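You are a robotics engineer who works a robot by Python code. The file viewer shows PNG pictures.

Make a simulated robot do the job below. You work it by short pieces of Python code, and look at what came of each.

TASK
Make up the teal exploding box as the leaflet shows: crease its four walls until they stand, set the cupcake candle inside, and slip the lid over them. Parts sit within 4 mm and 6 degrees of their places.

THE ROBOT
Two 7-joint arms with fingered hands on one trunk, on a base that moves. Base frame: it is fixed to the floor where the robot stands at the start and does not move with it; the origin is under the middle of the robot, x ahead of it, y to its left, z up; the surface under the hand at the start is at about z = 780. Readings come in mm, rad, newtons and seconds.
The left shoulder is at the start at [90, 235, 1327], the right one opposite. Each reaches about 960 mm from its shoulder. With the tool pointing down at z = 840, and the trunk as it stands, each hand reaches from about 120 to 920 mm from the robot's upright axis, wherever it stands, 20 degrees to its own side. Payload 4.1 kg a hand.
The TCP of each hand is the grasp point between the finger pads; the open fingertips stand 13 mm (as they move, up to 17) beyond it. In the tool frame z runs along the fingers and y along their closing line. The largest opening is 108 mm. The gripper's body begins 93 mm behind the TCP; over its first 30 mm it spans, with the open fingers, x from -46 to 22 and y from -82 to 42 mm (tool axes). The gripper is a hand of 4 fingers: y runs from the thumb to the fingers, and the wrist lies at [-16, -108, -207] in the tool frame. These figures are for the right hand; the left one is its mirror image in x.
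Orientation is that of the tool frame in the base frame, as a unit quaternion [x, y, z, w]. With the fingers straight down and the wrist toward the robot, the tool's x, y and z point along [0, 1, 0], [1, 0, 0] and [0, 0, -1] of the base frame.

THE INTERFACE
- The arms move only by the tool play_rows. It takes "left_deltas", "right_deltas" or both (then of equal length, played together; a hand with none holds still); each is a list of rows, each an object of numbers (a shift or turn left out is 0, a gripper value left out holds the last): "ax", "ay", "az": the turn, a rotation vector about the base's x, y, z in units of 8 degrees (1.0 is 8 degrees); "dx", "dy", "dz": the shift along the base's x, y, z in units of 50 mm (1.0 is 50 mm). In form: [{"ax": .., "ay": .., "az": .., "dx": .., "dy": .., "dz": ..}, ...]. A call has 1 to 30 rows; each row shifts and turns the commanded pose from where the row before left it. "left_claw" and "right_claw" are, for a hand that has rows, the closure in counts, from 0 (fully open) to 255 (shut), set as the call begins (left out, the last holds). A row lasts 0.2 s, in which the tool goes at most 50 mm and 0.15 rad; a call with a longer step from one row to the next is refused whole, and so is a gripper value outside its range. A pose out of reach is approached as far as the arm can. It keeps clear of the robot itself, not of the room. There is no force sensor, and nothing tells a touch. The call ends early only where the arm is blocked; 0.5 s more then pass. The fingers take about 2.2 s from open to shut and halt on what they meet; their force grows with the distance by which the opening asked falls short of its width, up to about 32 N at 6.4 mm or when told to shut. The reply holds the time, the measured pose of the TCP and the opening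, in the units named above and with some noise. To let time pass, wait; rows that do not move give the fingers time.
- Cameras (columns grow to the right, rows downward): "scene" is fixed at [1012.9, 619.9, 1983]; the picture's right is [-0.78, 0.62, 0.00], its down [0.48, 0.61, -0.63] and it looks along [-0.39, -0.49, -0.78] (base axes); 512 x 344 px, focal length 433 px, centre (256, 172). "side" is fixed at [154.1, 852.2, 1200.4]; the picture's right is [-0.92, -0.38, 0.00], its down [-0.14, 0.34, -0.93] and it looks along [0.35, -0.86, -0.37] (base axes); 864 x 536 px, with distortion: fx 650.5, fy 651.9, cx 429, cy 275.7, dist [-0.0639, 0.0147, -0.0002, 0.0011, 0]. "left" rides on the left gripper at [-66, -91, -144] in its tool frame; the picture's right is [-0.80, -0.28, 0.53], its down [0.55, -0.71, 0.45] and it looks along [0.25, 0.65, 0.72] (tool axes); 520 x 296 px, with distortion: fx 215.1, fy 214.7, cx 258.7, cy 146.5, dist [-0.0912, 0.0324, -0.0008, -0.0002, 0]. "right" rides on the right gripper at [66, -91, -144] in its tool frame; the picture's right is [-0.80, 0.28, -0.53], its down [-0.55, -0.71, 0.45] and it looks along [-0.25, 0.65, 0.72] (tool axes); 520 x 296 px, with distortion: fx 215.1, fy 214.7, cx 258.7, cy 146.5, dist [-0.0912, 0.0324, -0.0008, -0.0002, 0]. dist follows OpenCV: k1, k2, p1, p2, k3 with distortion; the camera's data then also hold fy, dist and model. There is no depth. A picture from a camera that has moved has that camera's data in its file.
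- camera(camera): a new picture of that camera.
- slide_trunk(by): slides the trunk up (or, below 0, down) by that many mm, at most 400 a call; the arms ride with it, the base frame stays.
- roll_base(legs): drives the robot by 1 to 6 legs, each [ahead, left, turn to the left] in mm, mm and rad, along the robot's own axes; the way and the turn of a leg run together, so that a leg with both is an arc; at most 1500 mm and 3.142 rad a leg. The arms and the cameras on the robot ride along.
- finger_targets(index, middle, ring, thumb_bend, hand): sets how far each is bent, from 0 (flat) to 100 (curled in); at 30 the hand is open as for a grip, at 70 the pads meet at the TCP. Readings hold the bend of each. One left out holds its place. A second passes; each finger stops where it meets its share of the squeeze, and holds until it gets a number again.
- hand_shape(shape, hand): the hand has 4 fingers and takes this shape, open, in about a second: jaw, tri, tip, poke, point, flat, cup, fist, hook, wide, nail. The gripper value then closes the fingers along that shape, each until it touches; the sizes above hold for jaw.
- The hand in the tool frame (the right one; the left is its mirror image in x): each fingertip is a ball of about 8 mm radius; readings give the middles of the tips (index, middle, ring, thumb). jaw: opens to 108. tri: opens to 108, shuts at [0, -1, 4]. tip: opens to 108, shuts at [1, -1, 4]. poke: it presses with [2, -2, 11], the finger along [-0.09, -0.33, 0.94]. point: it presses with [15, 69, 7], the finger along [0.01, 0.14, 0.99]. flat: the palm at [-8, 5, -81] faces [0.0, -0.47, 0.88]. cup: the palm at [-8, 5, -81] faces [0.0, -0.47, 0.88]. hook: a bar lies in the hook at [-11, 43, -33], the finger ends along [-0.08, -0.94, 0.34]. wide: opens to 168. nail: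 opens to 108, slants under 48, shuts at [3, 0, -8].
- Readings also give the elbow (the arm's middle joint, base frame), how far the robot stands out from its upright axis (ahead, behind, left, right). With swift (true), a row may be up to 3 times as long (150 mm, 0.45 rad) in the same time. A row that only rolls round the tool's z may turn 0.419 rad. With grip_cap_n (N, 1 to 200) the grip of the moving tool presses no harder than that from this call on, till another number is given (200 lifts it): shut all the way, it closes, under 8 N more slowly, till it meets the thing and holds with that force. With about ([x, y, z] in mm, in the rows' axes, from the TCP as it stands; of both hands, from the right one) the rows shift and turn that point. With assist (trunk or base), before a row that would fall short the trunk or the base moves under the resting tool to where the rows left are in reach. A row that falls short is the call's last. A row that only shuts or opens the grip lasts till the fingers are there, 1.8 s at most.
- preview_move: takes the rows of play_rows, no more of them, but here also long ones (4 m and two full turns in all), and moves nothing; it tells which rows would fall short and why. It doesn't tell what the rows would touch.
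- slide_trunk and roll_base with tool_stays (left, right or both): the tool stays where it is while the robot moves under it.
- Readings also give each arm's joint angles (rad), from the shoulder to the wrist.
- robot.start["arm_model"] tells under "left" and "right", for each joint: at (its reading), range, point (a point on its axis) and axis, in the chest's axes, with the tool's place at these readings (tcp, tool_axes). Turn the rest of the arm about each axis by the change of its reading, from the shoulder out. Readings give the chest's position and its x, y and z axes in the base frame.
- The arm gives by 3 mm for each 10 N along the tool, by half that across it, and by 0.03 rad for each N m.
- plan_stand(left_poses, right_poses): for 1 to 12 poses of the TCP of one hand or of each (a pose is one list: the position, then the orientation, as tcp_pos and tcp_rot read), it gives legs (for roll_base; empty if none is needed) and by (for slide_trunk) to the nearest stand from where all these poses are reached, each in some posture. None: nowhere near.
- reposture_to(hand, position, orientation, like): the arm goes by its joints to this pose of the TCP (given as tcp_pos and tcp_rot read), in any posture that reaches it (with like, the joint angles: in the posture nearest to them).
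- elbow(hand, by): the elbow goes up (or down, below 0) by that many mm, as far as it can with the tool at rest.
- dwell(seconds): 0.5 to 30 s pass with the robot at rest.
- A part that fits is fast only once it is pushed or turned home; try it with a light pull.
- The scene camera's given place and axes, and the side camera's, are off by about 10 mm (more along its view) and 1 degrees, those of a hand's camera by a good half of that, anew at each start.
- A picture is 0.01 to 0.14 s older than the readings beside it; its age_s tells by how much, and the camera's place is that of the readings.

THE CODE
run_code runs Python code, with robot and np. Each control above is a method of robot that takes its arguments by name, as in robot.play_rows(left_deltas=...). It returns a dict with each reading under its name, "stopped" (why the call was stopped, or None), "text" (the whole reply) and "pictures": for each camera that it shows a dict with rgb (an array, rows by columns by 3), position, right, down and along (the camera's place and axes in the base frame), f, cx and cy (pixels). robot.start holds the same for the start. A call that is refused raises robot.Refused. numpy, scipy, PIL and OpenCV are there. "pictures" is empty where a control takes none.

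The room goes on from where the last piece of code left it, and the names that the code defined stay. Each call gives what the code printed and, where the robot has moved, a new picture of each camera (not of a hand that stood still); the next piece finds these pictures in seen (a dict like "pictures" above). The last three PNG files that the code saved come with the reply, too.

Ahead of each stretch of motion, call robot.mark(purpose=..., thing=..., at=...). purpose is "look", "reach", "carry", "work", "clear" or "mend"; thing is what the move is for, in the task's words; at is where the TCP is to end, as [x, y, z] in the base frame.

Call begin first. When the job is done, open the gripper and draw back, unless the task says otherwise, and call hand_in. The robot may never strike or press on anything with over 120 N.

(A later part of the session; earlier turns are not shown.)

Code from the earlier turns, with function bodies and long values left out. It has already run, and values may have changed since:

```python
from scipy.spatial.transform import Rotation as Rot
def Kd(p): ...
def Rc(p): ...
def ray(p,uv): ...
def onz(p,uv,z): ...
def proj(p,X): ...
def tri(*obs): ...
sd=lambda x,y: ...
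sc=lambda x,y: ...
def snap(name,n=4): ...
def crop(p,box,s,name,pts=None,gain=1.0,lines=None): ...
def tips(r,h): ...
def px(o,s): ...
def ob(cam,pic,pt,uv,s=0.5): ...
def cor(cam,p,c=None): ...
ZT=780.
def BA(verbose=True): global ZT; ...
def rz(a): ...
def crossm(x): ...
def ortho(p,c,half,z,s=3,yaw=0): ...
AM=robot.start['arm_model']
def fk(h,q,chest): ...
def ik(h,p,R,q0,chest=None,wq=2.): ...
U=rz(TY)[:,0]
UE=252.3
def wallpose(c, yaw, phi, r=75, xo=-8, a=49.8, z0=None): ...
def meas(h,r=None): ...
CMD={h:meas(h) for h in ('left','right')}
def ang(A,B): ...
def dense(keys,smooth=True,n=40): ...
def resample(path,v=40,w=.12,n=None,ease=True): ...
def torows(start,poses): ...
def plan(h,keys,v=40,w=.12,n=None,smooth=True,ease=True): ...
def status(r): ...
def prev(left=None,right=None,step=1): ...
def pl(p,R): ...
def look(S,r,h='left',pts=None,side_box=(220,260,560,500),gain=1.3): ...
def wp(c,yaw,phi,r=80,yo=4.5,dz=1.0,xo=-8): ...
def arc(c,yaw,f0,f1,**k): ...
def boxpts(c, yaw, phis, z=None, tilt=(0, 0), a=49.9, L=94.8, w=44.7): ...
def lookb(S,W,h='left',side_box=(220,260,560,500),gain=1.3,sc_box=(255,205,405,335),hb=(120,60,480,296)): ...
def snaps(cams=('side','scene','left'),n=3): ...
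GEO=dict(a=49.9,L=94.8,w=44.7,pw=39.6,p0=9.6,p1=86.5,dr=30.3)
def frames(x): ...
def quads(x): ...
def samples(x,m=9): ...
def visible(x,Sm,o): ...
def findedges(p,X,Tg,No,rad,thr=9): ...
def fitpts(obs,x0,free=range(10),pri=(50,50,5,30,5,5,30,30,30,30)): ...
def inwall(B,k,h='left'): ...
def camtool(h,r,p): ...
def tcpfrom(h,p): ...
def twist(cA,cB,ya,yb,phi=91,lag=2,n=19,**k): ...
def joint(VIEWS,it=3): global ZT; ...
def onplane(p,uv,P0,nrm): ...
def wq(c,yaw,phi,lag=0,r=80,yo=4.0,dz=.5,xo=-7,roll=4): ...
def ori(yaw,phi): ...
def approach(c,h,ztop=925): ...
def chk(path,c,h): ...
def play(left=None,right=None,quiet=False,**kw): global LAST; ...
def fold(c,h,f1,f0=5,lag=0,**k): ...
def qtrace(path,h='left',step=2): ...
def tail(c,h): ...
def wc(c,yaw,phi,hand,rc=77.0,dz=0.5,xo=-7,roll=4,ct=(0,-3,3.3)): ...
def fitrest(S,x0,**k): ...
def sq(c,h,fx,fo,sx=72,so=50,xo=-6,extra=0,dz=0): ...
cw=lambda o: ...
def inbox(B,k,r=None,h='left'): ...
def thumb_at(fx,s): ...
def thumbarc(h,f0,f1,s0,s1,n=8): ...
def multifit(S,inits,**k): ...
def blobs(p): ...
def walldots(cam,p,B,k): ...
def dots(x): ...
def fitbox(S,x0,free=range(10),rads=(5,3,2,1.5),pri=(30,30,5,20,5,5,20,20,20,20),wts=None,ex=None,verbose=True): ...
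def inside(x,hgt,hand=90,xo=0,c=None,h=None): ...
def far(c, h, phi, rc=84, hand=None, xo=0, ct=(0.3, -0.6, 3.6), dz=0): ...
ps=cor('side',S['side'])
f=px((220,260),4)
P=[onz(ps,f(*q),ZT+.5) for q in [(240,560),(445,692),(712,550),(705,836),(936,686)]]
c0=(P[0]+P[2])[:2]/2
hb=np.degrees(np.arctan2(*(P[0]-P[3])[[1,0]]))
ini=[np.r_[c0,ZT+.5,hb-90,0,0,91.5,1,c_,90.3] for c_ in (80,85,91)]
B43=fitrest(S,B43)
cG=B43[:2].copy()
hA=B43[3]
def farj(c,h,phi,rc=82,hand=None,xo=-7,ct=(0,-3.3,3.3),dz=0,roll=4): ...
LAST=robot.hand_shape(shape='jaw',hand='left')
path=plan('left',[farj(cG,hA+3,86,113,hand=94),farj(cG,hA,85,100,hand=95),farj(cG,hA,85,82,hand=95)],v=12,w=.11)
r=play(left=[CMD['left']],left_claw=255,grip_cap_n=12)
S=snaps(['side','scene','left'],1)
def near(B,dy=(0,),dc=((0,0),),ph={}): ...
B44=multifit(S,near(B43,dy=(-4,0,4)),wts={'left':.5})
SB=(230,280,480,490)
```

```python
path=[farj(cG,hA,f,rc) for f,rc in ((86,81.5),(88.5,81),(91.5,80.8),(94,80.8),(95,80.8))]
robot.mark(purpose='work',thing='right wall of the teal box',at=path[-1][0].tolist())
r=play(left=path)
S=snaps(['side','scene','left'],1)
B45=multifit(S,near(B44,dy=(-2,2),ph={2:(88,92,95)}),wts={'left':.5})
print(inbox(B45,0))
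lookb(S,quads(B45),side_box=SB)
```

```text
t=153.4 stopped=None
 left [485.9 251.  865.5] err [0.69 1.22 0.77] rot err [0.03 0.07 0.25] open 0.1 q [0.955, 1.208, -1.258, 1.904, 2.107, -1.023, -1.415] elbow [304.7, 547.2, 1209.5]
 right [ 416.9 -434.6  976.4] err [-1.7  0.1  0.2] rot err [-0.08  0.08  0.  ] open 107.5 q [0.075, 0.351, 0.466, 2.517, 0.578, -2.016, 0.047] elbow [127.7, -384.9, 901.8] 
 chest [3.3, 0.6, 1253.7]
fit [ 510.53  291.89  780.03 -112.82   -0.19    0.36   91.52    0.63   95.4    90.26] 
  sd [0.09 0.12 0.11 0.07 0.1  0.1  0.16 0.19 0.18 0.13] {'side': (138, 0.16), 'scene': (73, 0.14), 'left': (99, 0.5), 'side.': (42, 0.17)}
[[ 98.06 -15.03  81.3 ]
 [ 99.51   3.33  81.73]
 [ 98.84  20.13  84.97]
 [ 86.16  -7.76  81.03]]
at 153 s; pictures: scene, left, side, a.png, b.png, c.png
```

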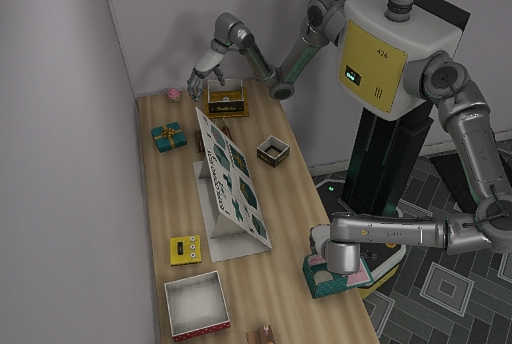

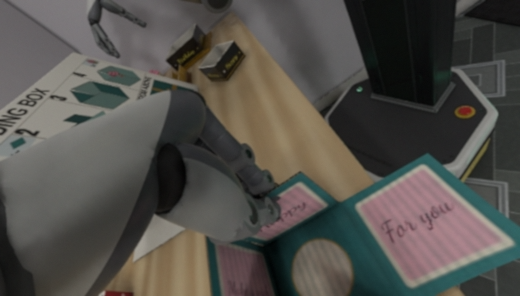

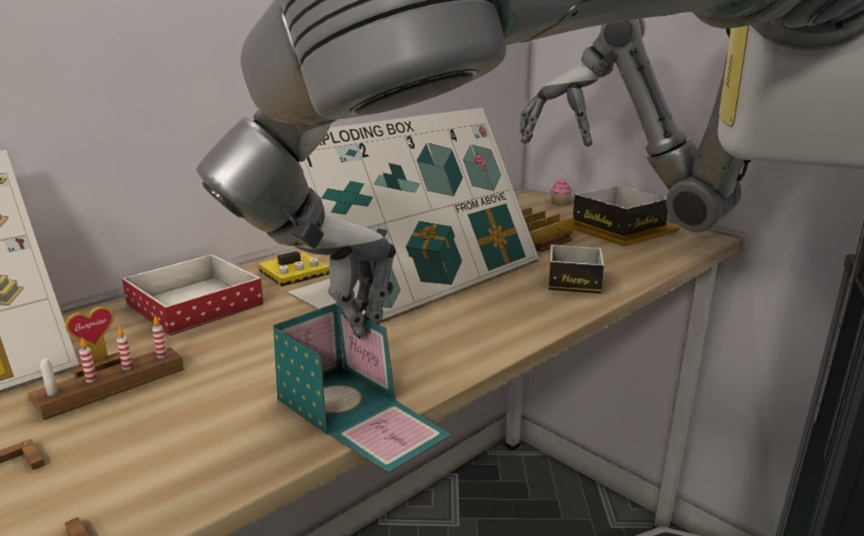

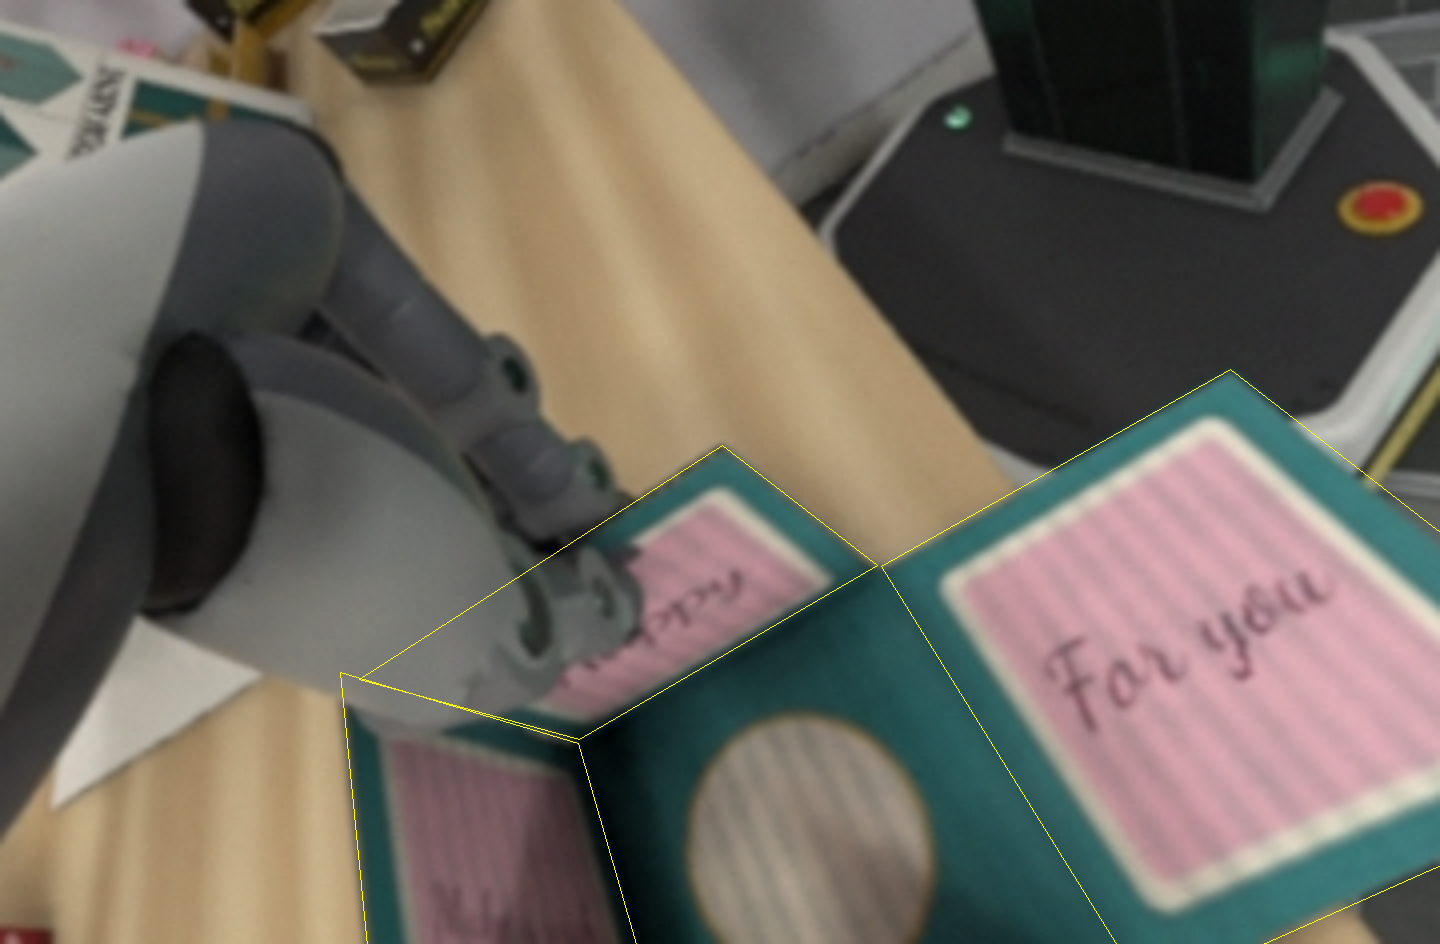

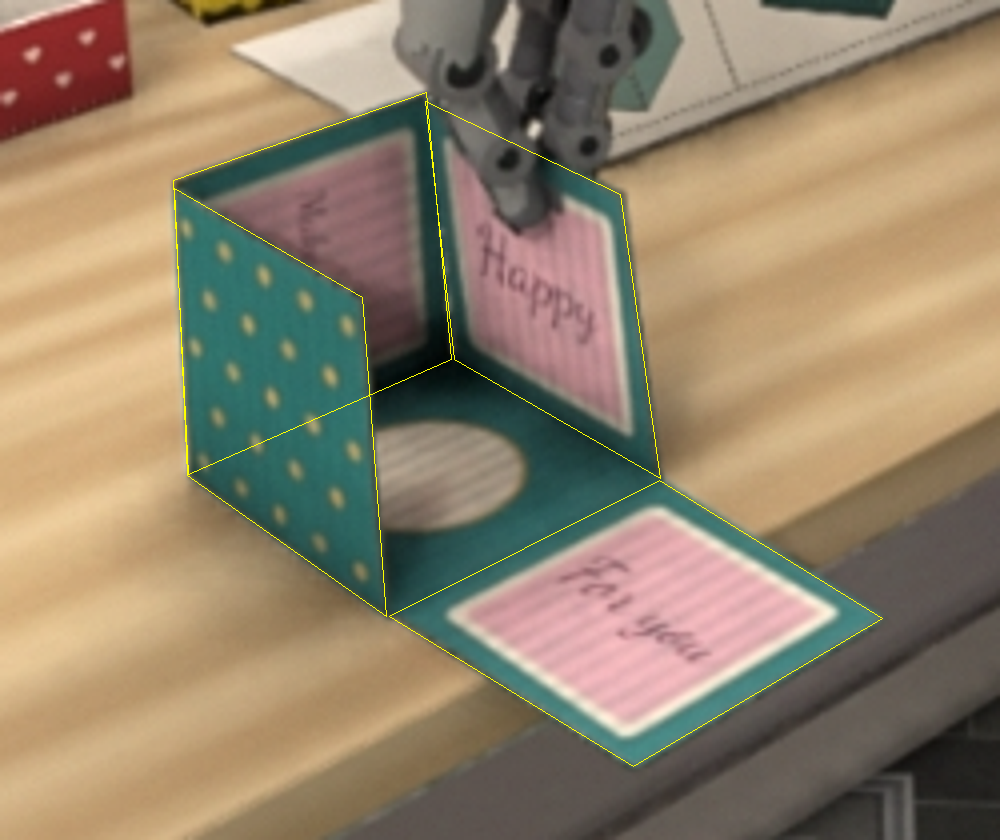

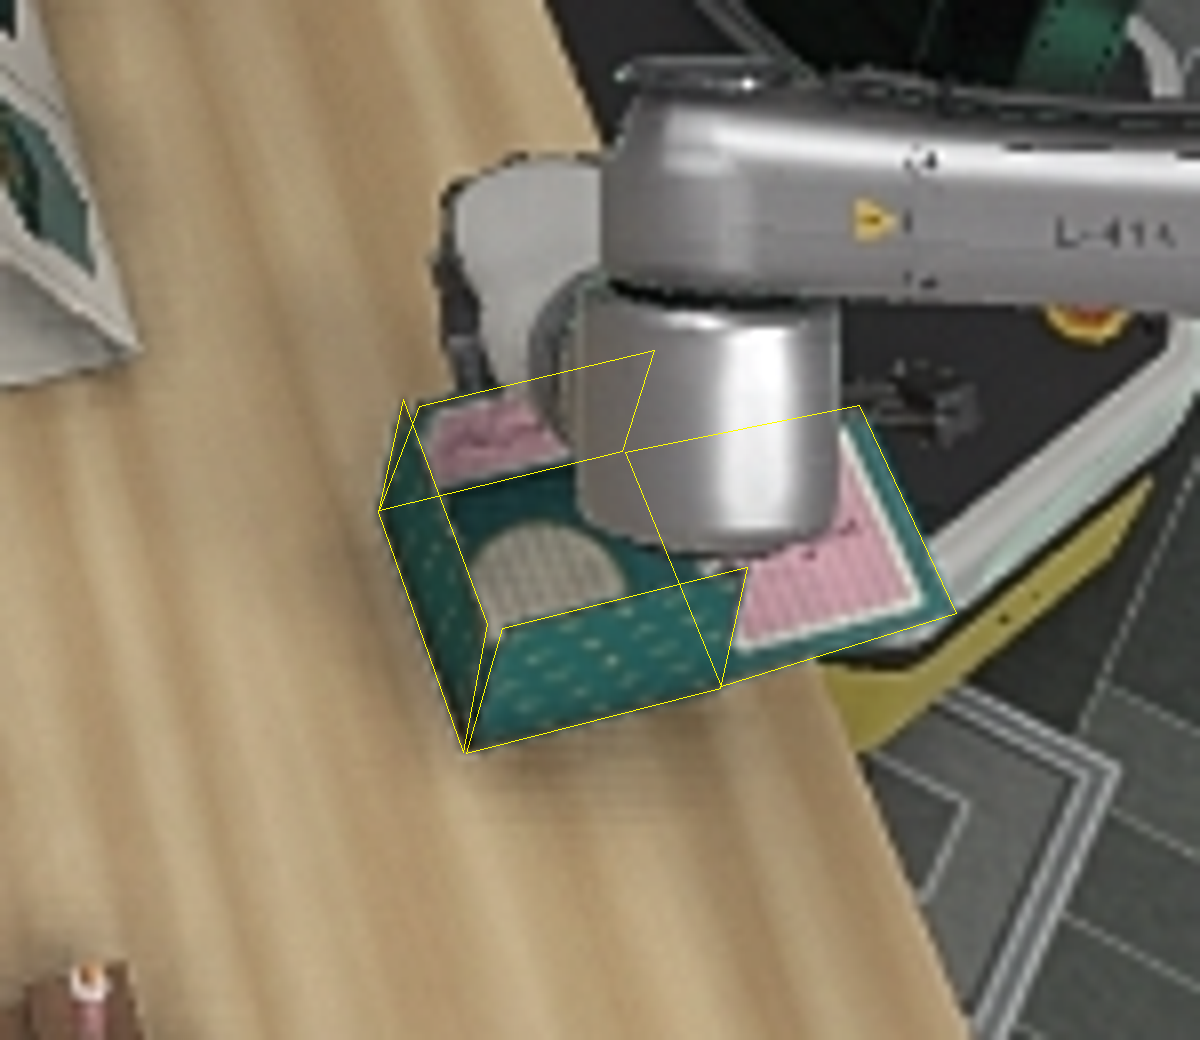

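```python
cG=B45[:2].copy(); hA=B45[3]; hB=hA+90
p0,R0=CMD['left']
def A_(*a): return np.array(a,float)
up=(p0+[0,0,36],ori(hA+5,90)@rz(3))
for keys in ([up,(A_(462,300,915),ori(-75,98)),(A_(425,335,905),ori(-45,99)),(A_(398,345,885),ori(-27,85))],
             [up,(A_(462,290,915),ori(-75,100)),(A_(420,310,905),ori(-40,103)),(A_(395,330,890),ori(-18,90)),(A_(385,340,872),ori(-18,70))]):
    path=plan('left',keys+tail(cG,hB),v=35,w=.125)
    Q=qtrace(path); print(len(path)); print(Q)
```

```text
28
[[ 1.03  1.27 -1.29  2.05  1.96 -0.96 -1.13  0.17]
 [ 1.02  1.36 -1.31  2.18  1.75 -0.86 -0.8   0.23]
 [ 0.97  1.46 -1.32  2.26  1.6  -0.75 -0.51  0.21]
 [ 0.89  1.53 -1.31  2.33  1.39 -0.69 -0.18  0.28]
 [ 0.76  1.59 -1.28  2.39  1.12 -0.67  0.19  0.32]
 [ 0.53  1.64 -1.2   2.44  0.74 -0.6   0.6   0.44]
 [ 0.05  1.63 -0.89  2.41  0.21 -0.5   1.05  0.66]
 [-0.43  1.36 -0.47  2.34 -0.12 -0.43  1.12  0.35]
 [-0.6   1.01 -0.29  2.24 -0.29 -0.18  0.99  0.22]
 [-0.66  0.71 -0.17  2.09 -0.32  0.17  0.79  0.2 ]
 [-0.67  0.52 -0.11  1.9  -0.25  0.57  0.59  0.18]
 [-0.6   0.42 -0.11  1.65 -0.17  0.96  0.45  0.17]
 [-0.44  0.35 -0.14  1.32 -0.1   1.35  0.34  0.22]
 [-0.33  0.31 -0.16  1.19 -0.07  1.45  0.3   0.09]]
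30
[[ 1.03  1.27 -1.29  2.05  1.96 -0.96 -1.13  0.17]
 [ 1.02  1.35 -1.31  2.18  1.73 -0.87 -0.78  0.24]
 [ 0.97  1.43 -1.32  2.27  1.55 -0.79 -0.46  0.23]
 [ 0.9   1.48 -1.3   2.34  1.33 -0.76 -0.1   0.26]
 [ 0.8   1.51 -1.28  2.41  1.09 -0.8   0.27  0.27]
 [ 0.67  1.54 -1.23  2.47  0.85 -0.82  0.62  0.26]
 [ 0.47  1.58 -1.16  2.5   0.53 -0.8   0.97  0.29]
 [ 0.12  1.59 -1.    2.48  0.05 -0.73  1.33  0.42]
 [-0.37  1.42 -0.62  2.35 -0.42 -0.54  1.49  0.51]
 [-0.61  1.02 -0.29  2.19 -0.64 -0.17  1.34  0.4 ]
 [-0.65  0.65 -0.11  2.03 -0.6   0.25  1.06  0.3 ]
 [-0.65  0.42 -0.01  1.85 -0.48  0.65  0.79  0.2 ]
 [-0.58  0.31  0.02  1.61 -0.36  1.01  0.6   0.17]
 [-0.43  0.25  0.01  1.28 -0.26  1.38  0.45  0.22]
 [-0.32  0.22 -0.01  1.16 -0.22  1.48  0.4   0.09]]
at 153 s; pictures: none, as the robot has not moved
```

```python
K1=[up,(A_(462,300,915),ori(-75,98)),(A_(425,335,905),ori(-45,99)),(A_(398,345,885),ori(-27,85))]
K2=[up,(A_(462,290,915),ori(-75,100)),(A_(420,310,905),ori(-40,103)),(A_(395,330,890),ori(-18,90)),(A_(385,340,872),ori(-18,70))]
for keys in (K1,K2):
    path=plan('left',keys+tail(cG,hB),v=35,w=.135,n=28)
    r=prev(left=path+[wq(cG,hB,65),wq(cG,hB,130)]); print([k for k in r if k not in ('text','pictures')])
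```

```text
every row is in reach
left fingertips at the last pose, as now bent (base frame): [[507.0, 277.0, 836.0], [515.0, 293.0, 835.0], [524.0, 308.0, 837.0], [502.0, 288.0, 844.0]]
['stopped', 'every row is in reach', 'left fingertips at the last pose, as now bent (base frame)']
every row is in reach
left fingertips at the last pose, as now bent (base frame): [[507.0, 277.0, 836.0], [515.0, 293.0, 835.0], [524.0, 308.0, 837.0], [501.0, 288.0, 843.0]]
['stopped', 'every row is in reach', 'left fingertips at the last pose, as now bent (base frame)']
at 153 s; pictures: scene, side
```

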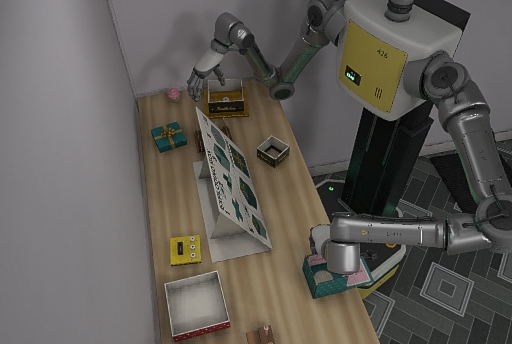

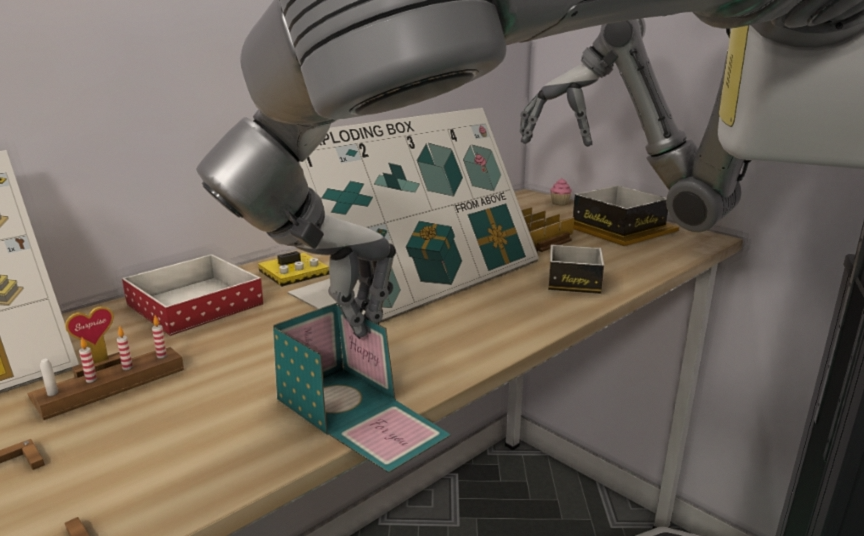

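```python
def walldist(P,B):
    # distance of points to the wall panels
    P=np.atleast_2d(P); out=[]
    for H,d,l,n in frames(B)[2]:
        r_=np.clip((P-H)@d,0,GEO['L']); hw=GEO['a']+(GEO['w']-GEO['a'])*r_/GEO['L']; x=np.clip((P-H)@l,-hw,hw)
        out.append(np.linalg.norm(P-(H+r_[:,None]*d+x[:,None]*l),axis=1))
    return np.array(out).T
TJ=np.array([[-8,29,4.5],[10,29,4.5],[28,29,0],[3,-29,3]])
Km=[up,(A_(462,295,915),ori(-75,99)),(A_(422,322,905),ori(-42,101)),(A_(396,338,888),ori(-23,87))]
path=plan('left',Km+tail(cG,hB)[:1],v=35,w=.13)
print(len(path),[round(walldist(p+TJ@R.T,B45).min()-8) for p,R in path])
r=prev(left=path+tail(cG,hB)[1:]+[wq(cG,hB,65),wq(cG,hB,130)])
assert 'every row is in reach' in r['text']
robot.mark(purpose='clear',thing='right wall of the teal box',at=up[0].tolist())
play(left=[CMD['left']],left_claw=155,quiet=True)
robot.mark(purpose='reach',thing='front wall of the teal box',at=wq(cG,hB,0)[0].tolist())
r=play(left=path)
S=snaps(['side','scene','left'],2)
B46=multifit(S,near(B45,dy=(-2,2),ph={2:(91.5,)}),wts={'left':.5}); B46=fitrest(S,B46)
lookb(S,quads(B46),side_box=SB)
```

```text
21 [14, 27, 31, 26, 24, 24, 23, 22, 21, 22, 26, 32, 38, 43, 48, 52, 55, 58, 58, 51, 47]
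every row is in reach
left fingertips at the last pose, as now bent (base frame): [[507.0, 277.0, 836.0], [515.0, 293.0, 835.0], [524.0, 308.0, 837.0], [502.0, 288.0, 844.0]]
t=160.0 stopped=None
 left [384.  339.2 855. ] err [-0.22  1.75 -2.16] rot err [-0.14  0.2  -0.07] open 42.4 q [-0.435, 1.332, -0.522, 1.991, -1.937, -0.497, 2.875] elbow [-1.5, 606.1, 1156.5]
 right [ 416.7 -434.1  976.7] err [-1.9  0.6  0.5] rot err [-0.08  0.08  0.  ] open 107.5 q [0.075, 0.351, 0.463, 2.512, 0.572, -2.012, 0.047] elbow [132.3, -383.5, 902.0] 
 chest [1.5, 1.5, 1253.8]
fit [ 510.64  291.19  779.84 -112.82   -0.11    0.13   91.16    0.54   91.12   90.21] 
  sd [0.12 0.15 0.11 0.06 0.1  0.1  0.15 0.18 0.2  0.15] {'side': (148, 0.19), 'scene': (85, 0.16), 'left': (73, 0.32), 'side.': (42, 0.1)}
fit [ 510.24  291.92  780.66 -112.73    0.      0.     91.27    0.44   91.23   90.54] 
  sd [0.09 0.09 0.   0.06 0.   0.   0.11 0.12 0.19 0.15] {'side': (150, 0.2), 'scene': (82, 0.16), 'left': (72, 0.77), 'side.': (42, 0.08)}
at 160 s; pictures: scene, left, side, a.png, b.png, c.png
```

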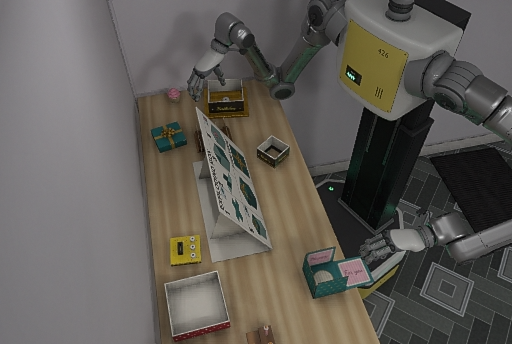

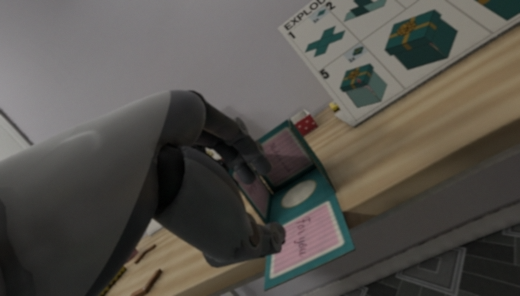

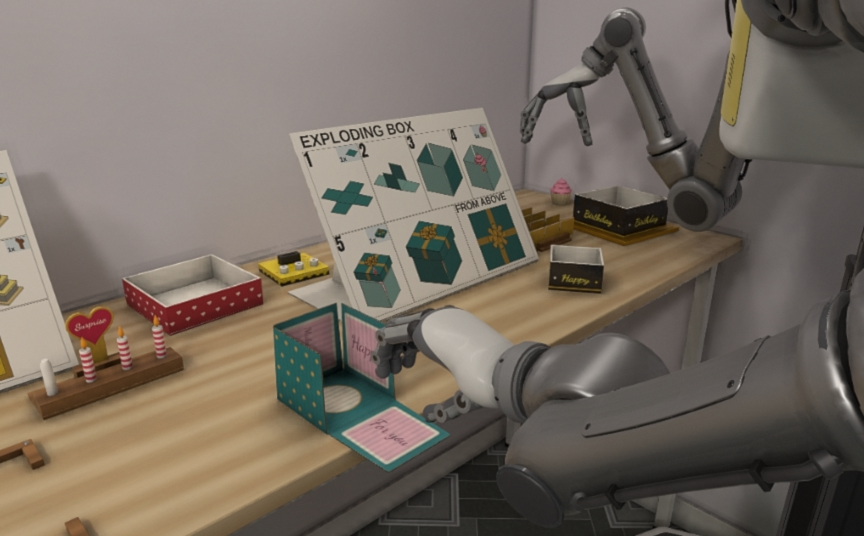

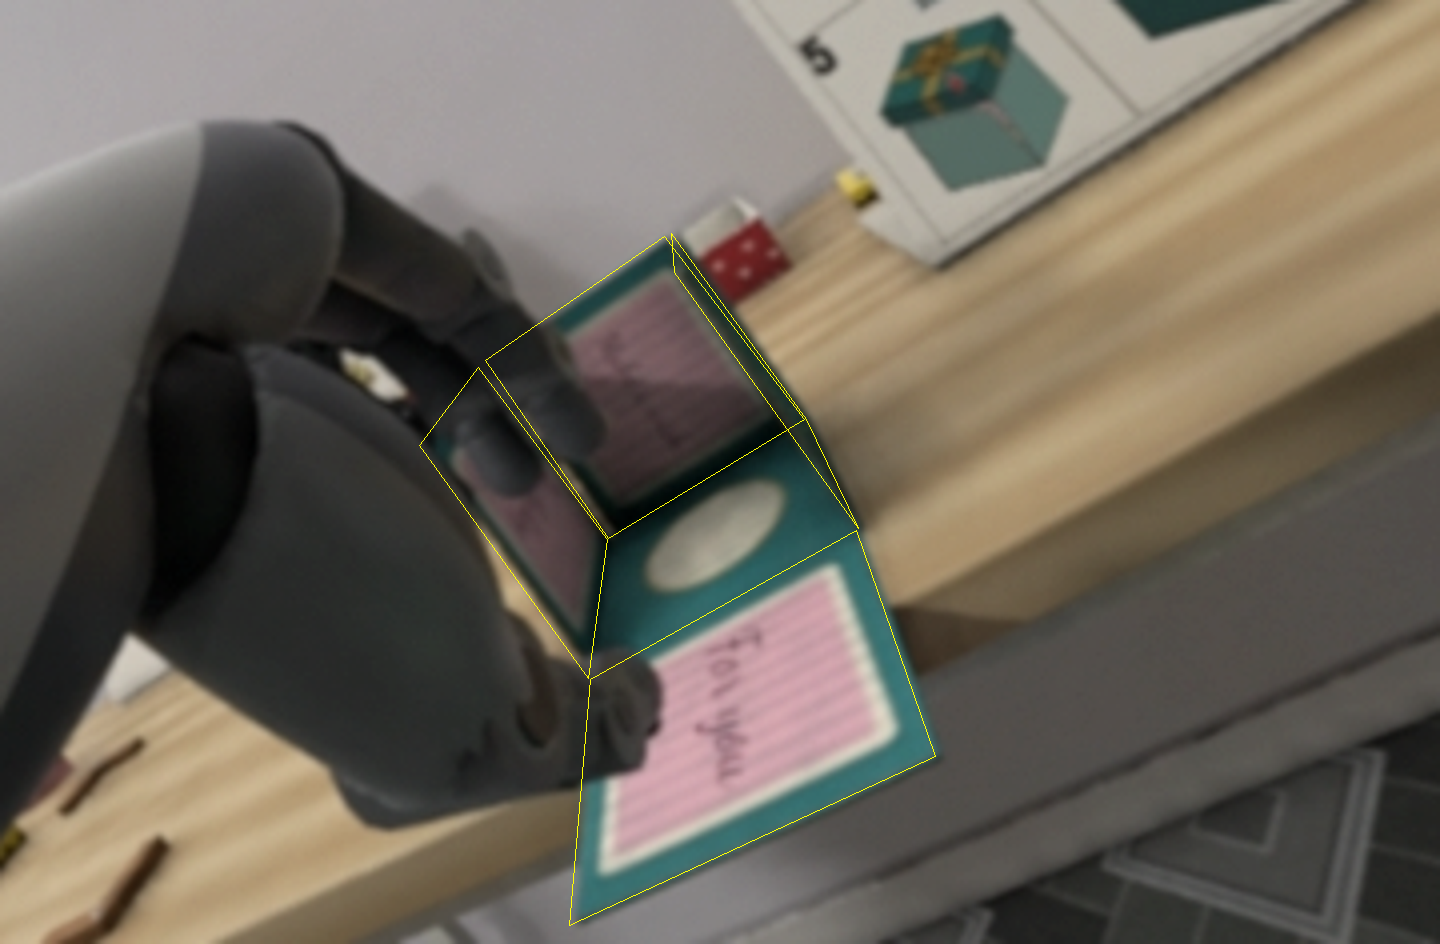

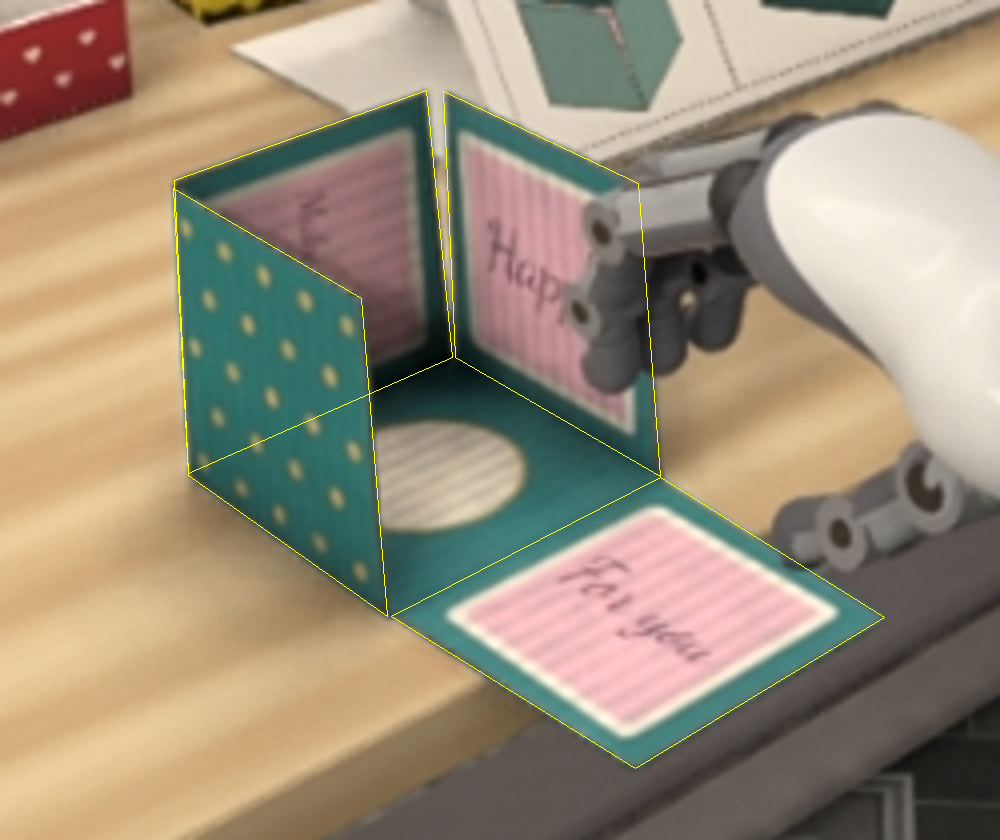

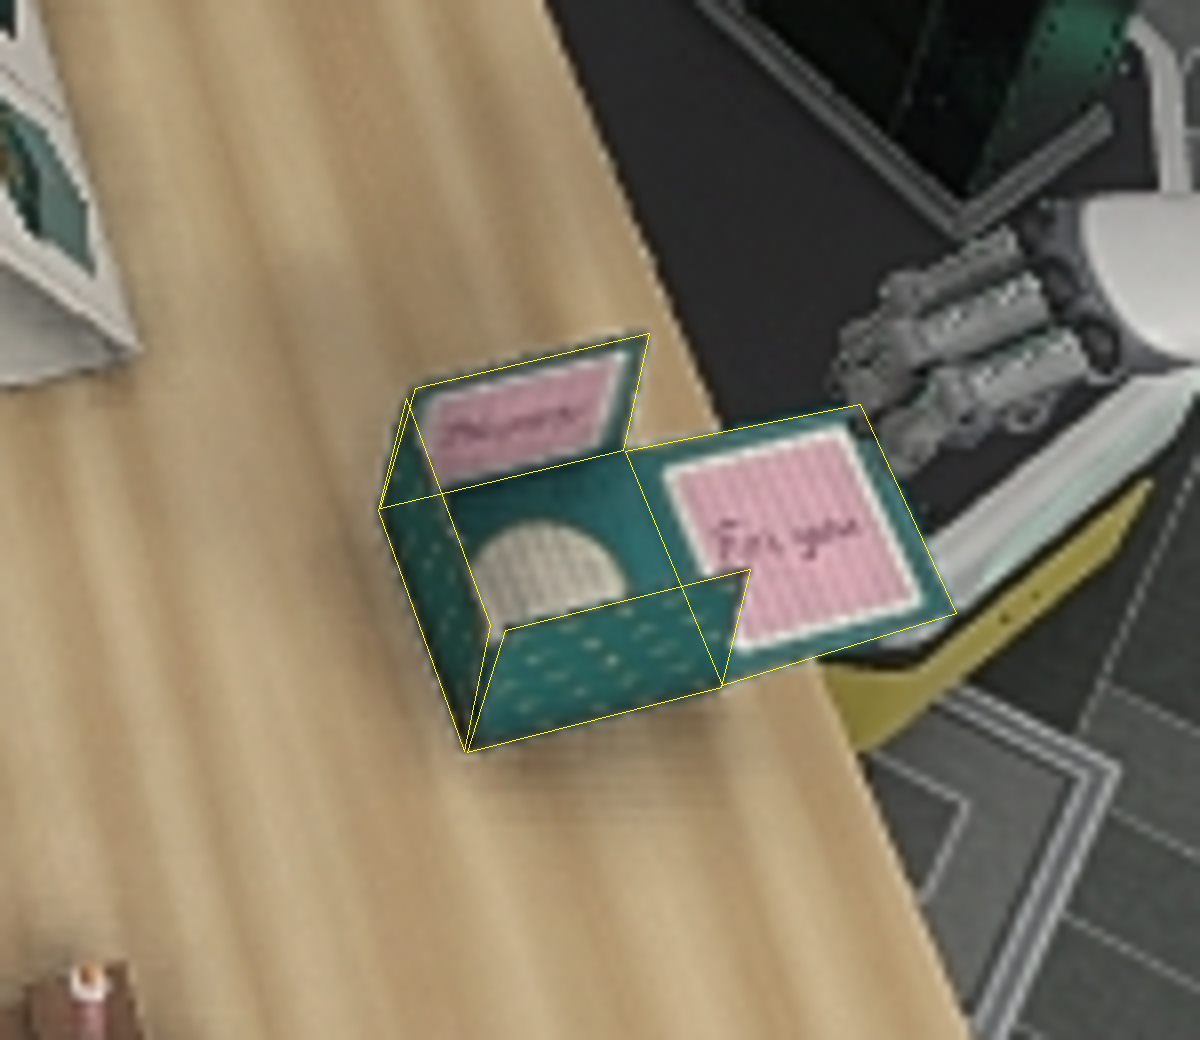

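```python
cG=B46[:2].copy(); hA=B46[3]; hB=hA+90
path=plan('left',tail(cG,hB)[1:],v=22,w=.12); print(len(path))
Q=qtrace(path+fold(cG,hB,131)); print(Q)
r=prev(left=path+fold(cG,hB,120)[1::2][:30-len(path)])
```

```text
10
[[-0.41  1.29 -0.62  1.89 -2.11 -0.75  2.98  0.2 ]
 [-0.26  1.23 -0.87  1.68 -2.19 -1.13  3.    0.45]
 [-0.06  1.11 -1.13  1.42 -2.18 -1.49  3.    0.55]
 [ 0.17  0.94 -1.48  1.1  -2.02 -1.88  3.    1.16]
 [ 0.28  0.88 -1.63  1.02 -1.91 -1.96  3.    0.78]
 [ 0.3   1.02 -1.67  1.25 -1.9  -1.79  2.92  0.08]
 [ 0.34  1.13 -1.71  1.43 -1.87 -1.64  2.86  0.07]
 [ 0.39  1.23 -1.74  1.59 -1.81 -1.47  2.82  0.07]
 [ 0.44  1.32 -1.76  1.73 -1.75 -1.31  2.77  0.07]
 [ 0.5   1.4  -1.78  1.85 -1.66 -1.13  2.73  0.07]
 [ 0.57  1.47 -1.78  1.95 -1.55 -0.94  2.67  0.08]
 [ 0.64  1.51 -1.78  2.03 -1.39 -0.76  2.58  0.1 ]
 [ 0.73  1.54 -1.8   2.09 -1.16 -0.6   2.41  0.2 ]
 [ 0.89  1.53 -1.91  2.14 -0.83 -0.52  2.18  0.35]
 [ 1.12  1.49 -2.1   2.18 -0.47 -0.49  1.95  0.37]
 [ 1.36  1.4  -2.29  2.19 -0.14 -0.48  1.79  0.3 ]
 [ 1.55  1.28 -2.44  2.17  0.16 -0.44  1.67  0.25]
 [ 1.7   1.12 -2.57  2.12  0.46 -0.36  1.57  0.27]
 [ 1.75  0.98 -2.57  2.07  0.97 -0.35  1.24  0.61]
 [ 1.71  0.92 -2.41  1.96  1.52 -0.51  0.8   0.66]]
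every row is in reach
left fingertips at the last pose, as now bent (base frame): [[518.0, 269.0, 831.0], [526.0, 285.0, 830.0], [536.0, 301.0, 833.0], [478.0, 302.0, 860.0]]
at 160 s; pictures: scene, side
```

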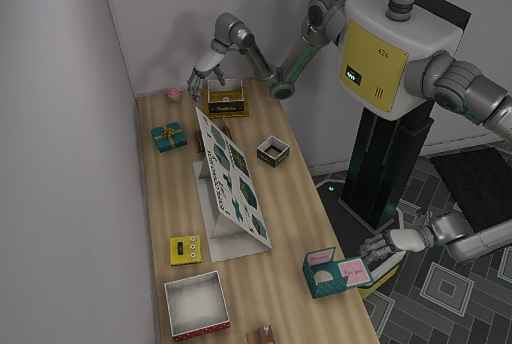

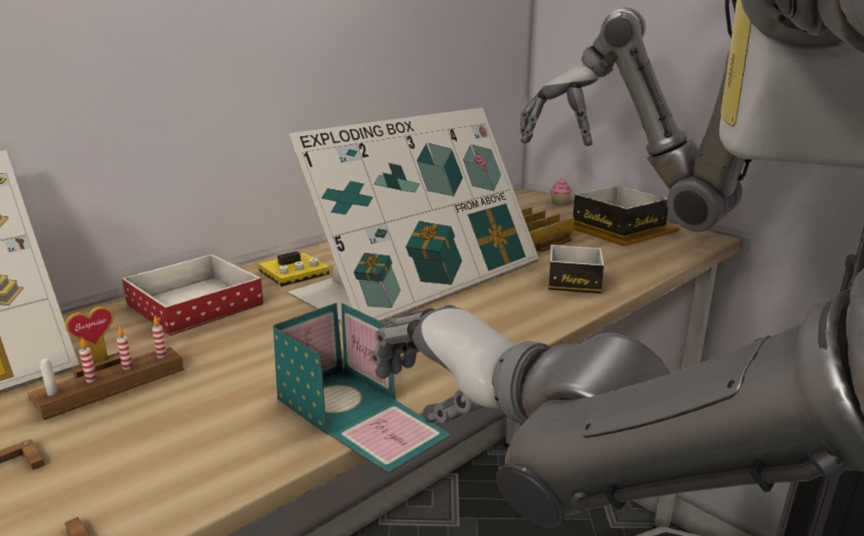

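```python
ch=(np.array(LAST['chest position']),np.array(LAST['chest axes']).T); q0=np.array(LAST['left_joint angles'])
print(fk('left',q0,ch)[0],meas('left')[0])
FT=np.array(LAST['left_fingertips'])
def tabledist(P):
    P=np.atleast_2d(P); du=np.maximum(UE-P[:,:2]@U[:2],0); dz=np.maximum(P[:,2]-ZT,0); return np.hypot(du,dz)
res=[]
for r_,z_,a in [(84,72,50),(100,60,40),(117,45,28),(117,34,20),(130,60,30),(140,50,20)]:
    tp=(wq(cG,hB,0,r=r_)[0]+[0,0,z_],ori(hB,a)@rz(2))
    for seed in ([-.66,.71,-.17,2.09,-.32,.3,.79],[-.5,1.1,-.45,1.9,.6,.6,0],[-.6,.42,-.11,1.65,-.17,.96,.45],[-.6,.2,.1,1.7,-.5,.8,.8]):
        q1,e=ik('left',tp[0],tp[1],np.array(seed,float),ch,wq=6.)
        P=[fk('left',q0+(q1-q0)*s,ch) for s in np.linspace(0,1,21)]
        T=np.array([p+FT@R.T for p,R,_ in P])
        dw=min(walldist(t,B46).min() for t in T); dt=min(tabledist(t).min() for t in T)
        mid=P[10][0]-(P[0][0]+P[-1][0])/2
        print((r_,z_,a),q1,round(e,1),'wall',round(dw-8),'table',round(dt-8),'mid dev',mid.round(),'zmin',round(min(p[0][2] for p in P)))
```

```text
[379.51 339.51 855.6 ] [384.  339.2 855. ]
(84, 72, 50) [-0.65  0.76 -0.19  2.11 -0.34  0.13  0.82] 0.1 wall 26 table 52 mid dev [  6.   5. -27.] zmin 829
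(84, 72, 50) [-0.66  0.8  -0.21  2.26  0.44 -0.01  0.06] 0.4 wall 38 table 62 mid dev [ 12.  19. -15.] zmin 840
(84, 72, 50) [-0.65  0.77 -0.21  2.13 -0.23  0.11  0.71] 0.4 wall 28 table 53 mid dev [  5.   6. -26.] zmin 830
(84, 72, 50) [-0.65  0.71 -0.14  2.05 -0.63  0.2   1.1 ] 0.4 wall 22 table 50 mid dev [  8.   3. -30.] zmin 826
(100, 60, 40) [-0.68  0.59 -0.12  1.98 -0.31  0.42  0.68] 0.1 wall 15 table 28 mid dev [ -0.  -3. -51.] zmin 799
(100, 60, 40) [-0.68  0.85 -0.3   2.15  0.58  0.34 -0.11] 0.2 wall 23 table 41 mid dev [-15.  -1. -44.] zmin 806
(100, 60, 40) [-0.68  0.6  -0.14  1.98 -0.26  0.41  0.64] 0.3 wall 16 table 29 mid dev [ -2.  -3. -51.] zmin 799
(100, 60, 40) [-0.66  0.45  0.01  1.91 -0.66  0.54  0.99] 0.2 wall 4 table 24 mid dev [ 12.  -3. -50.] zmin 800
(117, 45, 28) [-0.66  0.47 -0.1   1.8  -0.22  0.74  0.53] 0.2 wall -7 table 22 mid dev [ -7. -11. -78.] zmin 765
(117, 45, 28) [-0.62  0.89 -0.46  1.96  0.58  0.75 -0.14] 0.1 wall -6 table 40 mid dev [-48. -25. -75.] zmin 767
(117, 45, 28) [-0.66  0.47 -0.1   1.8  -0.21  0.74  0.53] 0.1 wall -8 table 22 mid dev [ -8. -11. -78.] zmin 765
(117, 45, 28) [-0.63  0.29  0.09  1.73 -0.55  0.86  0.8 ] 0.0 wall -8 table 7 mid dev [ 15.  -6. -72.] zmin 770
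(117, 34, 20) [-0.61  0.42 -0.11  1.66 -0.16  0.94  0.46] 0.3 wall -7 table 20 mid dev [-11. -13. -92.] zmin 745
(117, 34, 20) [-0.55  0.84 -0.54  1.8   0.53  0.97 -0.12] 0.1 wall -5 table 38 mid dev [-61. -34. -92.] zmin 745
(117, 34, 20) [-0.6   0.42 -0.11  1.66 -0.17  0.94  0.46] 0.0 wall -7 table 20 mid dev [-11. -13. -92.] zmin 745
(117, 34, 20) [-0.57  0.23  0.1   1.6  -0.47  1.04  0.7 ] 0.1 wall -7 table 6 mid dev [ 16.  -4. -85.] zmin 752
(130, 60, 30) [-0.71  0.5  -0.08  1.87 -0.23  0.7   0.57] 0.2 wall -7 table 26 mid dev [ -6. -13. -75.] zmin 775
(130, 60, 30) [-0.69  0.91 -0.41  2.03  0.59  0.7  -0.14] 0.1 wall 1 table 44 mid dev [-46. -25. -72.] zmin 777
(130, 60, 30) [-0.71  0.5  -0.08  1.87 -0.22  0.7   0.56] 0.1 wall -8 table 27 mid dev [ -7. -13. -75.] zmin 775
(130, 60, 30) [-0.68  0.32  0.1   1.8  -0.56  0.81  0.85] 0.0 wall -1 table 14 mid dev [ 15. -10. -70.] zmin 780
(140, 50, 20) [-0.67  0.44 -0.08  1.71 -0.16  0.95  0.47] 0.3 wall -8 table 25 mid dev [-11. -19. -94.] zmin 751
(140, 50, 20) [-0.62  0.87 -0.51  1.85  0.52  0.99 -0.11] 0.1 wall 0 table 41 mid dev [-64. -39. -93.] zmin 750
(140, 50, 20) [-0.67  0.44 -0.08  1.71 -0.16  0.95  0.48] 0.0 wall -8 table 25 mid dev [-11. -19. -94.] zmin 751
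(140, 50, 20) [-0.63  0.25  0.12  1.65 -0.47  1.05  0.72] 0.1 wall -8 table 11 mid dev [ 17. -10. -87.] zmin 759
at 160 s; pictures: none, as the robot has not moved
```

```python
tp=(wq(cG,hB,0,r=96)[0]+[0,0,70],ori(hB,44)@rz(1))
q1,e=ik('left',tp[0],tp[1],np.array([-.68,.78,-.22,2.15,.15,.25,.3]),ch,wq=6.)
P=[fk('left',q0+(q1-q0)*s,ch) for s in np.linspace(0,1,21)]; T=np.array([p+FT@R.T for p,R,_ in P])
dw=min(walldist(t,B46).min() for t in T)-8; print(q1,e,dw)
assert dw>22
robot.mark(purpose='reach',thing='front wall of the teal box',at=wq(cG,hB,0)[0].tolist())
LAST=robot.reposture_to(hand='left',position=tp[0].tolist(),orientation=Rot.from_matrix(tp[1]).as_quat().tolist(),like=q1.tolist())
CMD['left']=tp; status(LAST)
S=snaps(['side','scene','left'],2)
B47=fitrest(S,B46)
cG=B47[:2].copy(); hA=B47[3]; hB=hA+90
path=plan('left',tail(cG,hB)[1:],v=22,w=.12); print(len(path))
print(qtrace(path+fold(cG,hB,131)))
r=prev(left=path+fold(cG,hB,131)[1::2][:30-len(path)])
```

```text
[-0.7   0.75 -0.21  2.15  0.15  0.21  0.3 ] 0.021988222089172327 26.253368435407978
t=163.1 stopped=None
 left [372.8 342.2 856. ] err [0.02 0.29 0.84] rot err [-0.03  0.06  0.12] open 42.4 q [-0.703, 0.742, -0.208, 2.14, 0.124, 0.222, 0.33] elbow [-143.8, 471.3, 1032.7]
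 right [ 417.  -434.5  976.4] err [-1.6  0.2  0.2] rot err [-0.08  0.08  0.  ] open 107.5 q [0.075, 0.349, 0.461, 2.51, 0.572, -2.012, 0.045] elbow [132.3, -383.5, 902.0] 
 chest [1.3, 1.0, 1254.0]
fit [ 510.16  292.11  780.66 -112.86    0.      0.     91.39    0.84   91.36   90.39] 
  sd [0.09 0.09 0.   0.05 0.   0.   0.1  0.11 0.19 0.15] {'side': (149, 0.22), 'scene': (84, 0.16), 'left': (73, 0.21), 'side.': (42, 0.09)}
9
[[-0.69  0.69 -0.23  1.98  0.13  0.52  0.26  0.12]
 [-0.61  0.62 -0.29  1.74  0.14  0.89  0.2   0.16]
 [-0.47  0.53 -0.35  1.43  0.15  1.26  0.16  0.2 ]
 [-0.34  0.47 -0.39  1.26  0.16  1.43  0.14  0.12]
 [-0.38  0.49 -0.37  1.37  0.15  1.29  0.14  0.07]
 [-0.46  0.54 -0.34  1.55  0.13  1.05  0.17  0.12]
 [-0.52  0.58 -0.3   1.72  0.11  0.81  0.2   0.11]
 [-0.56  0.63 -0.28  1.86  0.09  0.58  0.25  0.1 ]
 [-0.57  0.69 -0.27  1.99  0.08  0.34  0.31  0.1 ]
 [-0.56  0.76 -0.28  2.1   0.07  0.1   0.38  0.1 ]
 [-0.51  0.85 -0.31  2.19  0.09 -0.13  0.45  0.1 ]
 [-0.42  0.96 -0.36  2.26  0.14 -0.35  0.52  0.1 ]
 [-0.29  1.06 -0.43  2.31  0.24 -0.56  0.57  0.11]
 [-0.13  1.13 -0.52  2.34  0.38 -0.75  0.6   0.12]
 [ 0.05  1.16 -0.6   2.33  0.54 -0.92  0.6   0.11]
 [ 0.21  1.14 -0.67  2.29  0.71 -1.09  0.59  0.1 ]
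 [ 0.36  1.1  -0.73  2.22  0.85 -1.25  0.57  0.09]
 [ 0.49  1.04 -0.78  2.13  0.97 -1.39  0.55  0.08]
 [ 0.59  0.97 -0.84  2.01  1.08 -1.5   0.53  0.07]
 [ 0.69  0.9  -0.9   1.86  1.16 -1.6   0.5   0.07]]
every row is in reach
left fingertips at the last pose, as now bent (base frame): [[523.0, 267.0, 823.0], [531.0, 283.0, 822.0], [541.0, 298.0, 824.0], [486.0, 299.0, 858.0]]
at 163 s; pictures: scene, left, side
```

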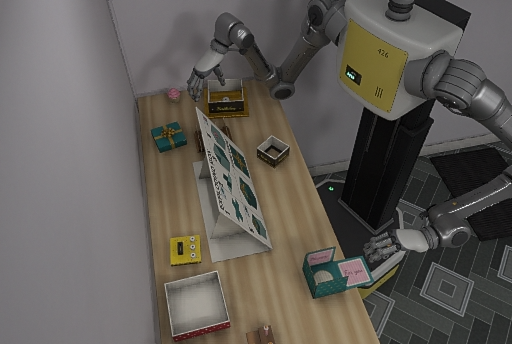

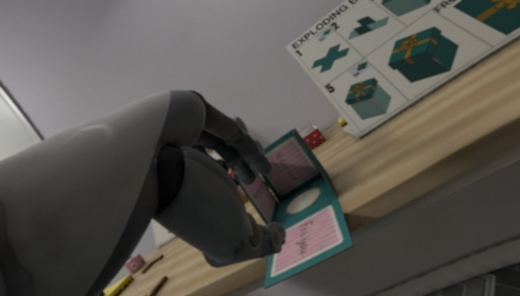

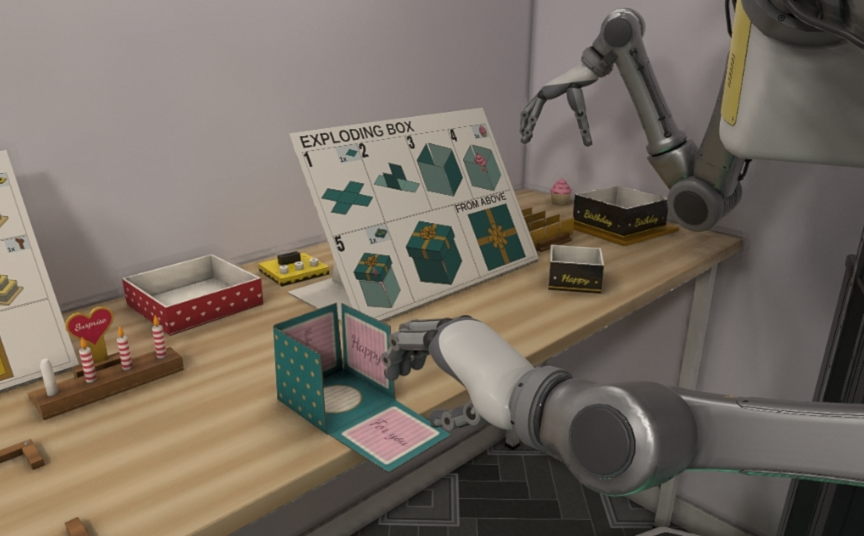

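```python
chk(path,cG,hB)
r=play(left=path,quiet=True)
r=play(left=[CMD['left']],left_claw=255,grip_cap_n=12)
print(r['left_fingertips'],r['left_bend'])
S=snaps(['side','scene','left'],1)
B48=multifit(S,near(B47,dy=(-2,0,2)),wts={'left':.5}); inwall(B48,1)
lookb(S,quads(B48),side_box=SB)
```

```text
[(80, 91), (119, 46)] [(90, 84), (124, 36)] [(98, 76), (126, 24)] [(103, 67), (125, 13)] [(106, 55), (122, -1)] [(107, 41), (116, -17)] [(100, 34), (104, -25)] [(84, 33), (86, -25)] [(77, 33), (78, -25)] 
t=167.3 stopped=None
 left [386.5 335.9 783.2] err [-1.07 -0.31 -0.96] rot err [-0.05 -0.12  0.02] open 0.0 q [-0.325, 0.471, -0.41, 1.243, 0.187, 1.452, 0.117] elbow [-31.6, 399.1, 918.0]
 right [ 417.  -434.8  976.3] err [-1.6 -0.1  0.1] rot err [-0.08  0.08  0.  ] open 107.5 q [0.073, 0.349, 0.463, 2.51, 0.572, -2.012, 0.045] elbow [132.3, -383.5, 902.0] 
 chest [1.9, -0.2, 1254.0]
[[-9.1, 3.5, 5.5], [10.7, 3.5, 4.0], [27.2, 1.4, 1.6], [-1.4, -10.1, 3.5]] [69.0, 71.0, 71.0, 69.0]
fit [ 510.41  289.72  780.88 -113.57   -0.47    0.65   91.28   -0.99   91.1    90.22] 
  sd [0.12 0.15 0.12 0.06 0.11 0.09 0.15 0.23 0.16 0.15] {'side': (152, 0.22), 'scene': (75, 0.13), 'left': (6, 0.69), 'side.': (42, 0.13), 'scene.': (2, 1.27), 'left.': (8, 0.22)}
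TCP in wall: r 81.9 x -7.2 n 2.7 lag 0.4 yawlag 3.4
at 167 s; pictures: scene, left, side, a.png, b.png, c.png
```

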